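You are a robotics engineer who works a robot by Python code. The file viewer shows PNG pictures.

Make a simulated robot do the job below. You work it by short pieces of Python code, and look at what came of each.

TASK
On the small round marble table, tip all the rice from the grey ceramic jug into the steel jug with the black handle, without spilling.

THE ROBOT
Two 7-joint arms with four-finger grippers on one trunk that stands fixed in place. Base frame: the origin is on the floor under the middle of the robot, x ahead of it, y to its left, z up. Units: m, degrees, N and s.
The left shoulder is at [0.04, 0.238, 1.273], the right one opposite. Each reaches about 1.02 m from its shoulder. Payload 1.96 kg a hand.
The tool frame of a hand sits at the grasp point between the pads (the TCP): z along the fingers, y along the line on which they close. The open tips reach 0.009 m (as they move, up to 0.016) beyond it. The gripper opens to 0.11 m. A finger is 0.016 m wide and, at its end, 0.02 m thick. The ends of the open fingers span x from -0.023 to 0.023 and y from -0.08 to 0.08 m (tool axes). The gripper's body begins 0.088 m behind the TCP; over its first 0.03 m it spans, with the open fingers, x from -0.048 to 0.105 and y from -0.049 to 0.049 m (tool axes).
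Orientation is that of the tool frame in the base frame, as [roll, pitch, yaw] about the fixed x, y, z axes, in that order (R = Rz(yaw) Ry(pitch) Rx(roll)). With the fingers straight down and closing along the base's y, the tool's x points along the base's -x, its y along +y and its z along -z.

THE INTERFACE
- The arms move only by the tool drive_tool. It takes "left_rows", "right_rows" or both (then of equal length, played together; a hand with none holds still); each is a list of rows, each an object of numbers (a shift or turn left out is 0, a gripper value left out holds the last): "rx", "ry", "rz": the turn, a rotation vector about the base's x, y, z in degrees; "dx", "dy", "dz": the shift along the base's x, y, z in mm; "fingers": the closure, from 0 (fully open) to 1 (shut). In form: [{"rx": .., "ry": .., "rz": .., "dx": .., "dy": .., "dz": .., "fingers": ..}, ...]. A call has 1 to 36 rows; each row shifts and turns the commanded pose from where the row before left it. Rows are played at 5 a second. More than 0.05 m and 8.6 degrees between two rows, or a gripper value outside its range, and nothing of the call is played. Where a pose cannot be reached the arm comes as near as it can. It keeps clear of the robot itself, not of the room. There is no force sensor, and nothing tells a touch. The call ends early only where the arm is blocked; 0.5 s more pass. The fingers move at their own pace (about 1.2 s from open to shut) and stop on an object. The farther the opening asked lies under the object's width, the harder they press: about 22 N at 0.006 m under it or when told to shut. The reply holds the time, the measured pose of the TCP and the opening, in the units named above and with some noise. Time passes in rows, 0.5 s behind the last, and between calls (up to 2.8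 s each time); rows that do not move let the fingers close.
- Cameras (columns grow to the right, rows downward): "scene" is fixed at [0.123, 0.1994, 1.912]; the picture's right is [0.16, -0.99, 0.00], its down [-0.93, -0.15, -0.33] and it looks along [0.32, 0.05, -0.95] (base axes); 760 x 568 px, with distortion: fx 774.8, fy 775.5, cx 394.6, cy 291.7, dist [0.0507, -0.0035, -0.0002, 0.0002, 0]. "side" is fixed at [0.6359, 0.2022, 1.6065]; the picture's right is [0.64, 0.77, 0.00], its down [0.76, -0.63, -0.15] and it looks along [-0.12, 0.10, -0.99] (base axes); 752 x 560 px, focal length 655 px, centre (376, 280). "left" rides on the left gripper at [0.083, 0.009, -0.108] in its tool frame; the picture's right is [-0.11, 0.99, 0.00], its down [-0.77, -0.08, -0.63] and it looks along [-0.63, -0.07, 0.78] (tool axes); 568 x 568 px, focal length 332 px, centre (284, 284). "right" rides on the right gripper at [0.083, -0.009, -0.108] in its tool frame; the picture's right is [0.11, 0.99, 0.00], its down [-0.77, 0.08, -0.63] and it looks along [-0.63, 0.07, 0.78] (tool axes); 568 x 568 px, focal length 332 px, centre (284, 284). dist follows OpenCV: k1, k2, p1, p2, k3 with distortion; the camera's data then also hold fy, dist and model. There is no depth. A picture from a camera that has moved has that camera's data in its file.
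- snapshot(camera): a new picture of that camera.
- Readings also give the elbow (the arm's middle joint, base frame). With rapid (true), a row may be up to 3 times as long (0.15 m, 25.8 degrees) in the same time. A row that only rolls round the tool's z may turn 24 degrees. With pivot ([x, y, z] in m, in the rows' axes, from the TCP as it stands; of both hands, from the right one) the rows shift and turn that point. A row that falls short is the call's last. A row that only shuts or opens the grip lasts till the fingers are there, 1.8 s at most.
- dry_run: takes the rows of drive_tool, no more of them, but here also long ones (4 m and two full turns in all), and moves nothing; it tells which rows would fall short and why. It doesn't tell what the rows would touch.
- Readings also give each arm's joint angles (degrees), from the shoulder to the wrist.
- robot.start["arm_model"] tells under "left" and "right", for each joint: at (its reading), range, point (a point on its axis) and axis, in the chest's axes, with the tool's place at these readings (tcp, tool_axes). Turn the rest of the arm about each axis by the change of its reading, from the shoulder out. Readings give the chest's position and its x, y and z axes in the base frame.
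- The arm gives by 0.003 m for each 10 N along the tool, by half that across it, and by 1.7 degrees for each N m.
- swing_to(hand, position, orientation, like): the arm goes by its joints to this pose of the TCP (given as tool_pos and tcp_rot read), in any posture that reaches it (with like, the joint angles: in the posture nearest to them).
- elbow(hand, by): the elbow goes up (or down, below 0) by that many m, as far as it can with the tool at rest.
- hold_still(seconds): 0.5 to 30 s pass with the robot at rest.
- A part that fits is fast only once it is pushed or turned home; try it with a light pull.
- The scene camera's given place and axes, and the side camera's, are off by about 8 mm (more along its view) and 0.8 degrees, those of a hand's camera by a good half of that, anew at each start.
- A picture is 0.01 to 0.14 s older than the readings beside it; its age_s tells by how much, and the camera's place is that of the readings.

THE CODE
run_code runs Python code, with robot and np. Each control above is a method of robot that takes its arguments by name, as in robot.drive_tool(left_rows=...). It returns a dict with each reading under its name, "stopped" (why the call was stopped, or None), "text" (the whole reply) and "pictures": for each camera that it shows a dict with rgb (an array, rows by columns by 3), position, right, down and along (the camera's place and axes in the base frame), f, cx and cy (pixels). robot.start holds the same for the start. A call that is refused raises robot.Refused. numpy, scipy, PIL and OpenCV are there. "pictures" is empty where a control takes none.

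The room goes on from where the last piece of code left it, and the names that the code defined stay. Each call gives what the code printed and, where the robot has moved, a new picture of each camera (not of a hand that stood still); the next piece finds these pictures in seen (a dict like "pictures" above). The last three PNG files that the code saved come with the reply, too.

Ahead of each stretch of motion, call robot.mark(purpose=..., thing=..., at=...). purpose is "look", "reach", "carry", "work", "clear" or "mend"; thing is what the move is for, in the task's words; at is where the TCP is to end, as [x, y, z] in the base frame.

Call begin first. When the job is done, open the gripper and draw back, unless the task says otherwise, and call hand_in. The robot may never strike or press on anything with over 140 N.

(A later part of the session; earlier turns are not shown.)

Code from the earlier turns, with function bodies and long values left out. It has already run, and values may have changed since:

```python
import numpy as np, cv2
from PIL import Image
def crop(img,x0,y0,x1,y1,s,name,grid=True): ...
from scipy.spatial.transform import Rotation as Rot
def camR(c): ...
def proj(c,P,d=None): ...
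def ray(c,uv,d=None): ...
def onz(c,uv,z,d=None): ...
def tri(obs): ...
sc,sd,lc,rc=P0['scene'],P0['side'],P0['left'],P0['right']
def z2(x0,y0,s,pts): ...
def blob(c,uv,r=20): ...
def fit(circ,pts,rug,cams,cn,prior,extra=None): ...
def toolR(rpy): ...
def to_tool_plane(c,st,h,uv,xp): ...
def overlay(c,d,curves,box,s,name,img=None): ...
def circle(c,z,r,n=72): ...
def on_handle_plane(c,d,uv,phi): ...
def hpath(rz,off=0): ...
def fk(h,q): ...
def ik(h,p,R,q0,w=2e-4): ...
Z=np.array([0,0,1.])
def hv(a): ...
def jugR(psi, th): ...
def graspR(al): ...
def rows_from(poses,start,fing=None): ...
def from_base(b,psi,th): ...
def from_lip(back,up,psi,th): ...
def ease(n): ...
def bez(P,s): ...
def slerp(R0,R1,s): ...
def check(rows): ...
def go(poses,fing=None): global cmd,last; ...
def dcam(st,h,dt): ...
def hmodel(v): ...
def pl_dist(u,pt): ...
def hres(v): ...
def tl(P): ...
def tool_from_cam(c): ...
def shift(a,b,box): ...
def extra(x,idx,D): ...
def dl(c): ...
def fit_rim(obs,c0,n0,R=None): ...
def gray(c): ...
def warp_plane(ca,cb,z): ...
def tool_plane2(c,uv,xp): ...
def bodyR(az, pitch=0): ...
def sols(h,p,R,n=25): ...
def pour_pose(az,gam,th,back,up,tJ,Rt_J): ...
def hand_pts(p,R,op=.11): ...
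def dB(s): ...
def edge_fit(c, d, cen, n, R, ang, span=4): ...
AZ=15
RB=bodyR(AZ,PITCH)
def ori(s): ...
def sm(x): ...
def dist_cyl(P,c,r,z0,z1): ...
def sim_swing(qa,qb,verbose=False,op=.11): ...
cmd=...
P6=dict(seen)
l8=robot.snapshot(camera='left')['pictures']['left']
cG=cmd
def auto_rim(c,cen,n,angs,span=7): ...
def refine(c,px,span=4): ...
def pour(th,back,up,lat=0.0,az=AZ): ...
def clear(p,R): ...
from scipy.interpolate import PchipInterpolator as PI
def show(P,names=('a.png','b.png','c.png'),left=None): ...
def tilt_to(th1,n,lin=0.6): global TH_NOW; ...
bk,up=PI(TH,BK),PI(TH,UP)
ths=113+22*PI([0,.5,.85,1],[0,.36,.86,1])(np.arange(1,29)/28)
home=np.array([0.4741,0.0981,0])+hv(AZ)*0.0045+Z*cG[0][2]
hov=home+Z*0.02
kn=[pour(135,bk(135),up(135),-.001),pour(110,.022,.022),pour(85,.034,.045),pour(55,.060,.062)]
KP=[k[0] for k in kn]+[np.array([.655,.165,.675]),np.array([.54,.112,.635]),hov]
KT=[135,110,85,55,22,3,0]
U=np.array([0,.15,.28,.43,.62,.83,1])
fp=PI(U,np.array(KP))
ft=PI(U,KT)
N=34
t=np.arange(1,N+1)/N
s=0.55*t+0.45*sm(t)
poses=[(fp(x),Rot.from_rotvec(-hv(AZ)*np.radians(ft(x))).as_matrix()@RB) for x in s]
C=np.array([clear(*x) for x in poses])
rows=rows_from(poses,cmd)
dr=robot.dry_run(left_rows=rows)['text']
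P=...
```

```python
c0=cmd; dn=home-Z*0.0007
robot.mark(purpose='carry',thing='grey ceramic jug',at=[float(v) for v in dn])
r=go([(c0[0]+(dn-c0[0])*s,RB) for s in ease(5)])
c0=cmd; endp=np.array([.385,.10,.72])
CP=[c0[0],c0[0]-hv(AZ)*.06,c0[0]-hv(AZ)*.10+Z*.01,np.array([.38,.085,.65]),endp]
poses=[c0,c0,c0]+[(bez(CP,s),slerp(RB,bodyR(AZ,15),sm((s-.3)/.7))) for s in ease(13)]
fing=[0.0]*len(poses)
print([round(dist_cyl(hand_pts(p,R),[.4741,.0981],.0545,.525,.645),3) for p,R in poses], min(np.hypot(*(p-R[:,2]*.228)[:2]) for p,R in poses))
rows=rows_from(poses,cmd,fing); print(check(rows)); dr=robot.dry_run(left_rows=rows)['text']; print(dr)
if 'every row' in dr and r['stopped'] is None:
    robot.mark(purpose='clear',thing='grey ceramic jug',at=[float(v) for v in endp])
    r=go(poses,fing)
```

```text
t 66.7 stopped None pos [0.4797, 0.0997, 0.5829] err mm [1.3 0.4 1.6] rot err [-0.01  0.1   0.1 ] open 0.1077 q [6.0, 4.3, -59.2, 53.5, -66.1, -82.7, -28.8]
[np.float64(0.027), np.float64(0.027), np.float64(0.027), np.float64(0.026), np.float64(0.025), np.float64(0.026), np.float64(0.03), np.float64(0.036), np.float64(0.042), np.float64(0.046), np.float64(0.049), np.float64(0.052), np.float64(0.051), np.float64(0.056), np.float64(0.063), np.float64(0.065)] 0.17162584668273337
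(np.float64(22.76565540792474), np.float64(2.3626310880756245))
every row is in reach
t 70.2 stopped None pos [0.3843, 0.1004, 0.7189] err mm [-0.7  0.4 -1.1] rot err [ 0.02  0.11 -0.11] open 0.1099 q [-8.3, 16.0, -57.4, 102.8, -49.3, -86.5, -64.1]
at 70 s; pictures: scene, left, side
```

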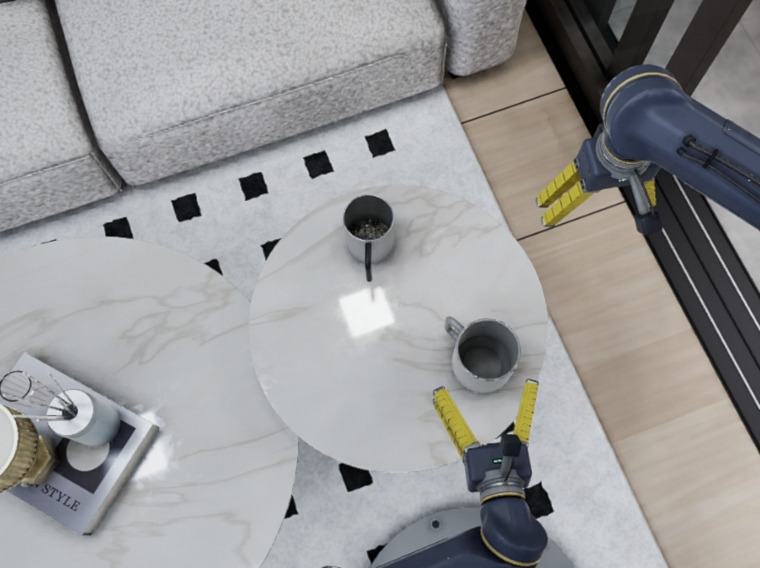

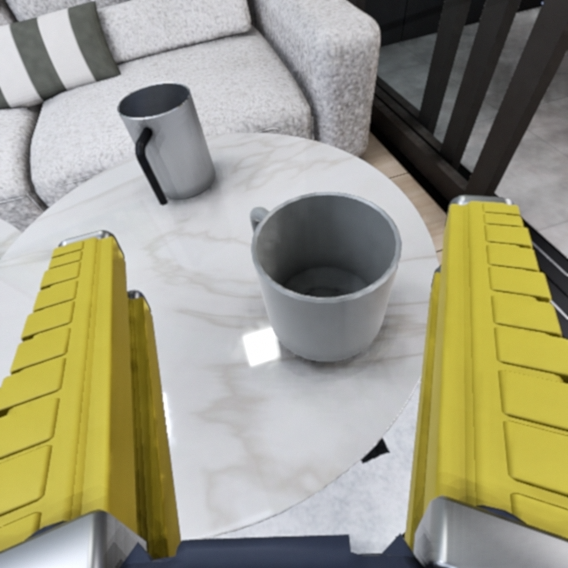

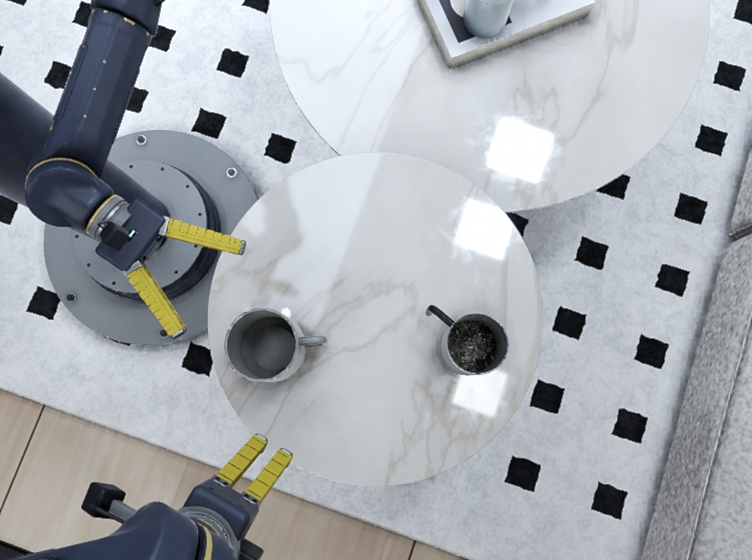

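```python
PF={k:robot.snapshot(camera=k)['pictures'][k] for k in ('left','side','scene','right')}
crop(PF['left']['rgb'],100,70,440,380,3,'a.png',False)
d=np.abs(PF['side']['rgb'].astype(int)-P6['side']['rgb'].astype(int)).max(2); d2=np.abs(PF['right']['rgb'].astype(int)-rc['rgb'].astype(int)).max(2)
Image.fromarray(np.hstack([np.clip(d*4,0,255)[140:500,200:620],np.clip(d2*4,0,255)[:360,250:]]).astype(np.uint8)).resize((1476,720)).save('b.png')
A=[np.array(Image.fromarray(np.clip(PF[k]['rgb'][y:y+90,x:x+110].astype(float)*1.8,0,255).astype(np.uint8)).resize((550,450),Image.BICUBIC)) for k,x,y in (('side',215,300),('scene',430,310),('right',400,0),('left',270,230))]
Image.fromarray(np.vstack([np.hstack(A[:2]),np.hstack(A[2:])])).save('c.png')
print('steel shift px',shift(sd['rgb'],PF['side']['rgb'],(420,298,452,330)))
```

```text
steel shift px [ 0.00947542 -0.02322591]
at 70 s; pictures: a.png, b.png, c.png
```

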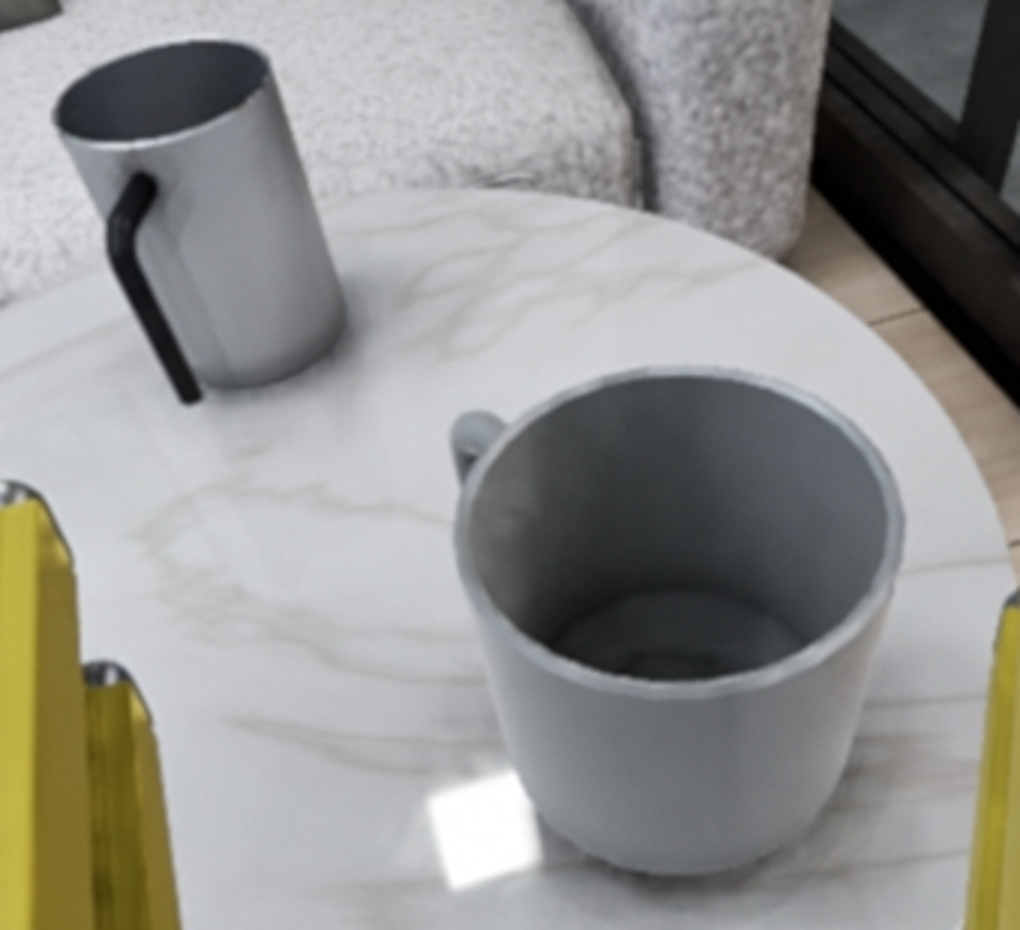

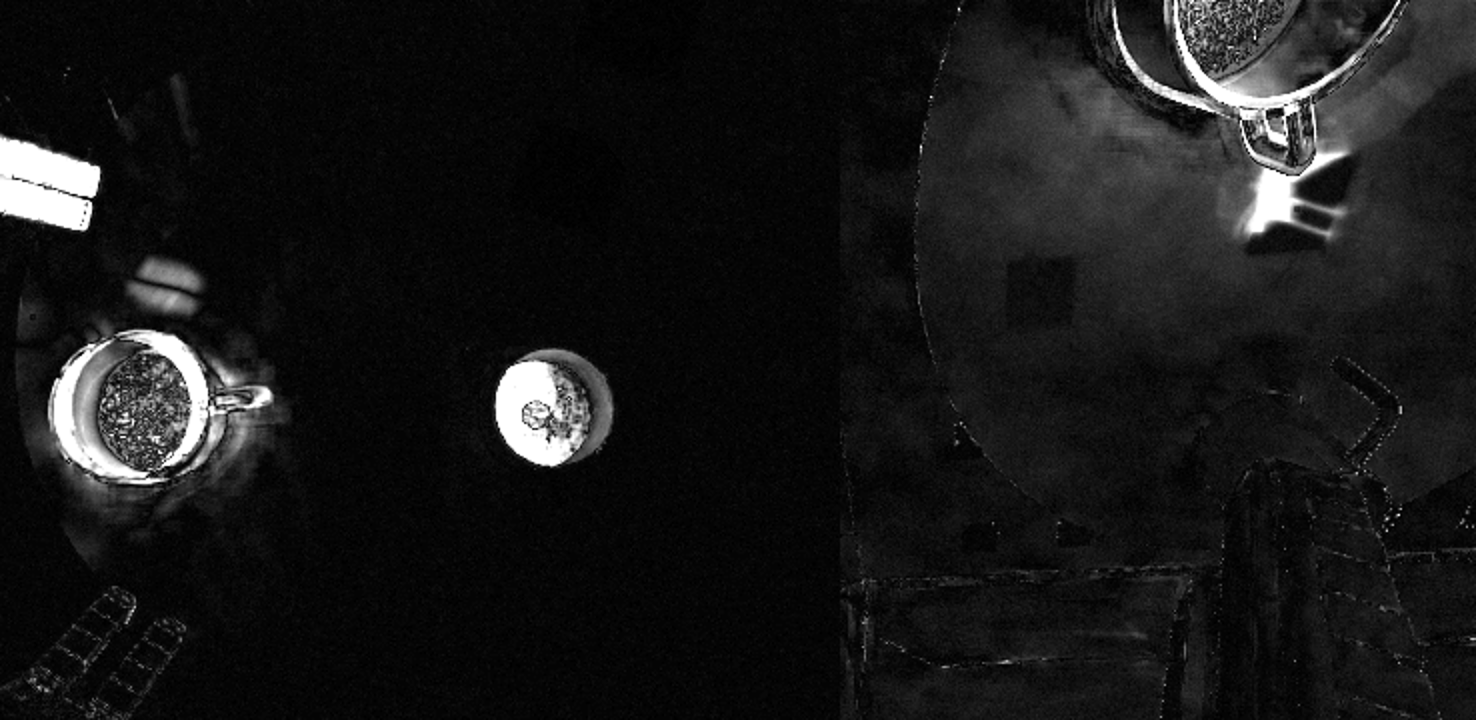

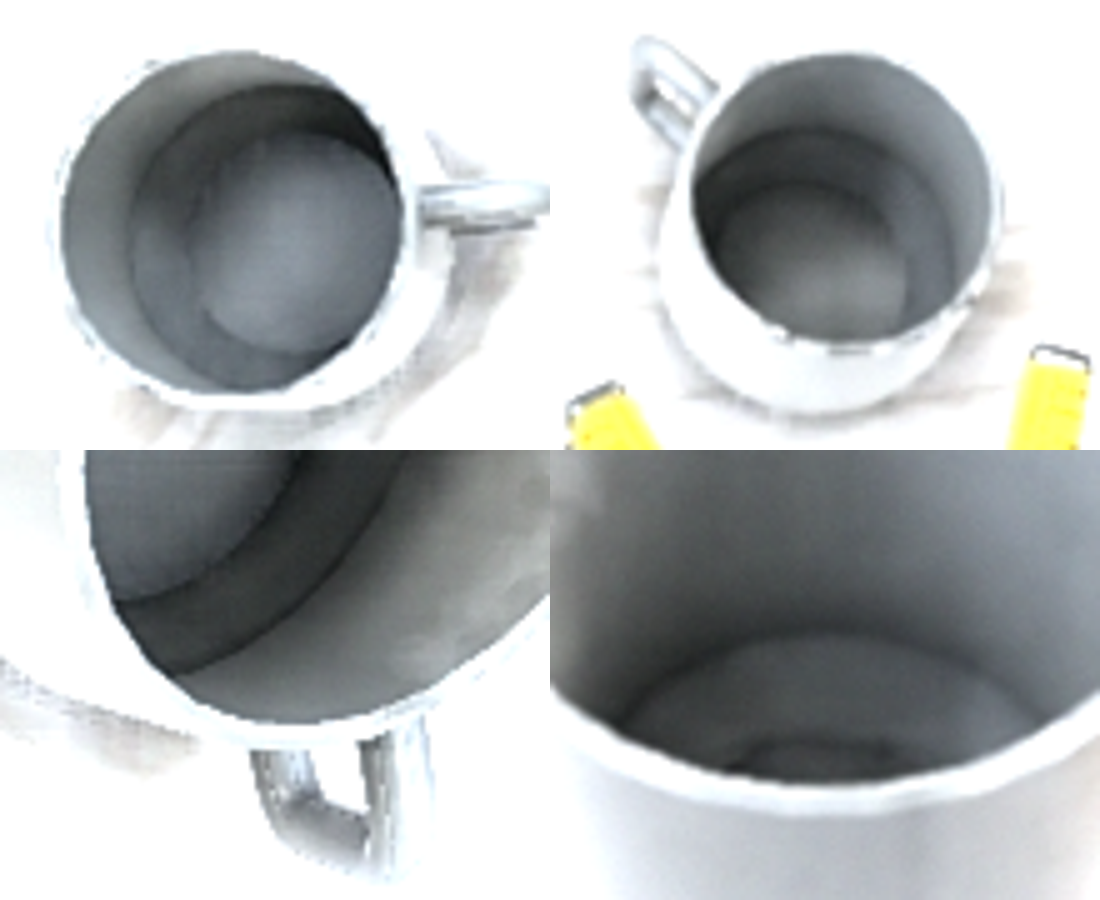

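Request:
hand_in()

```text
Handed in.
```

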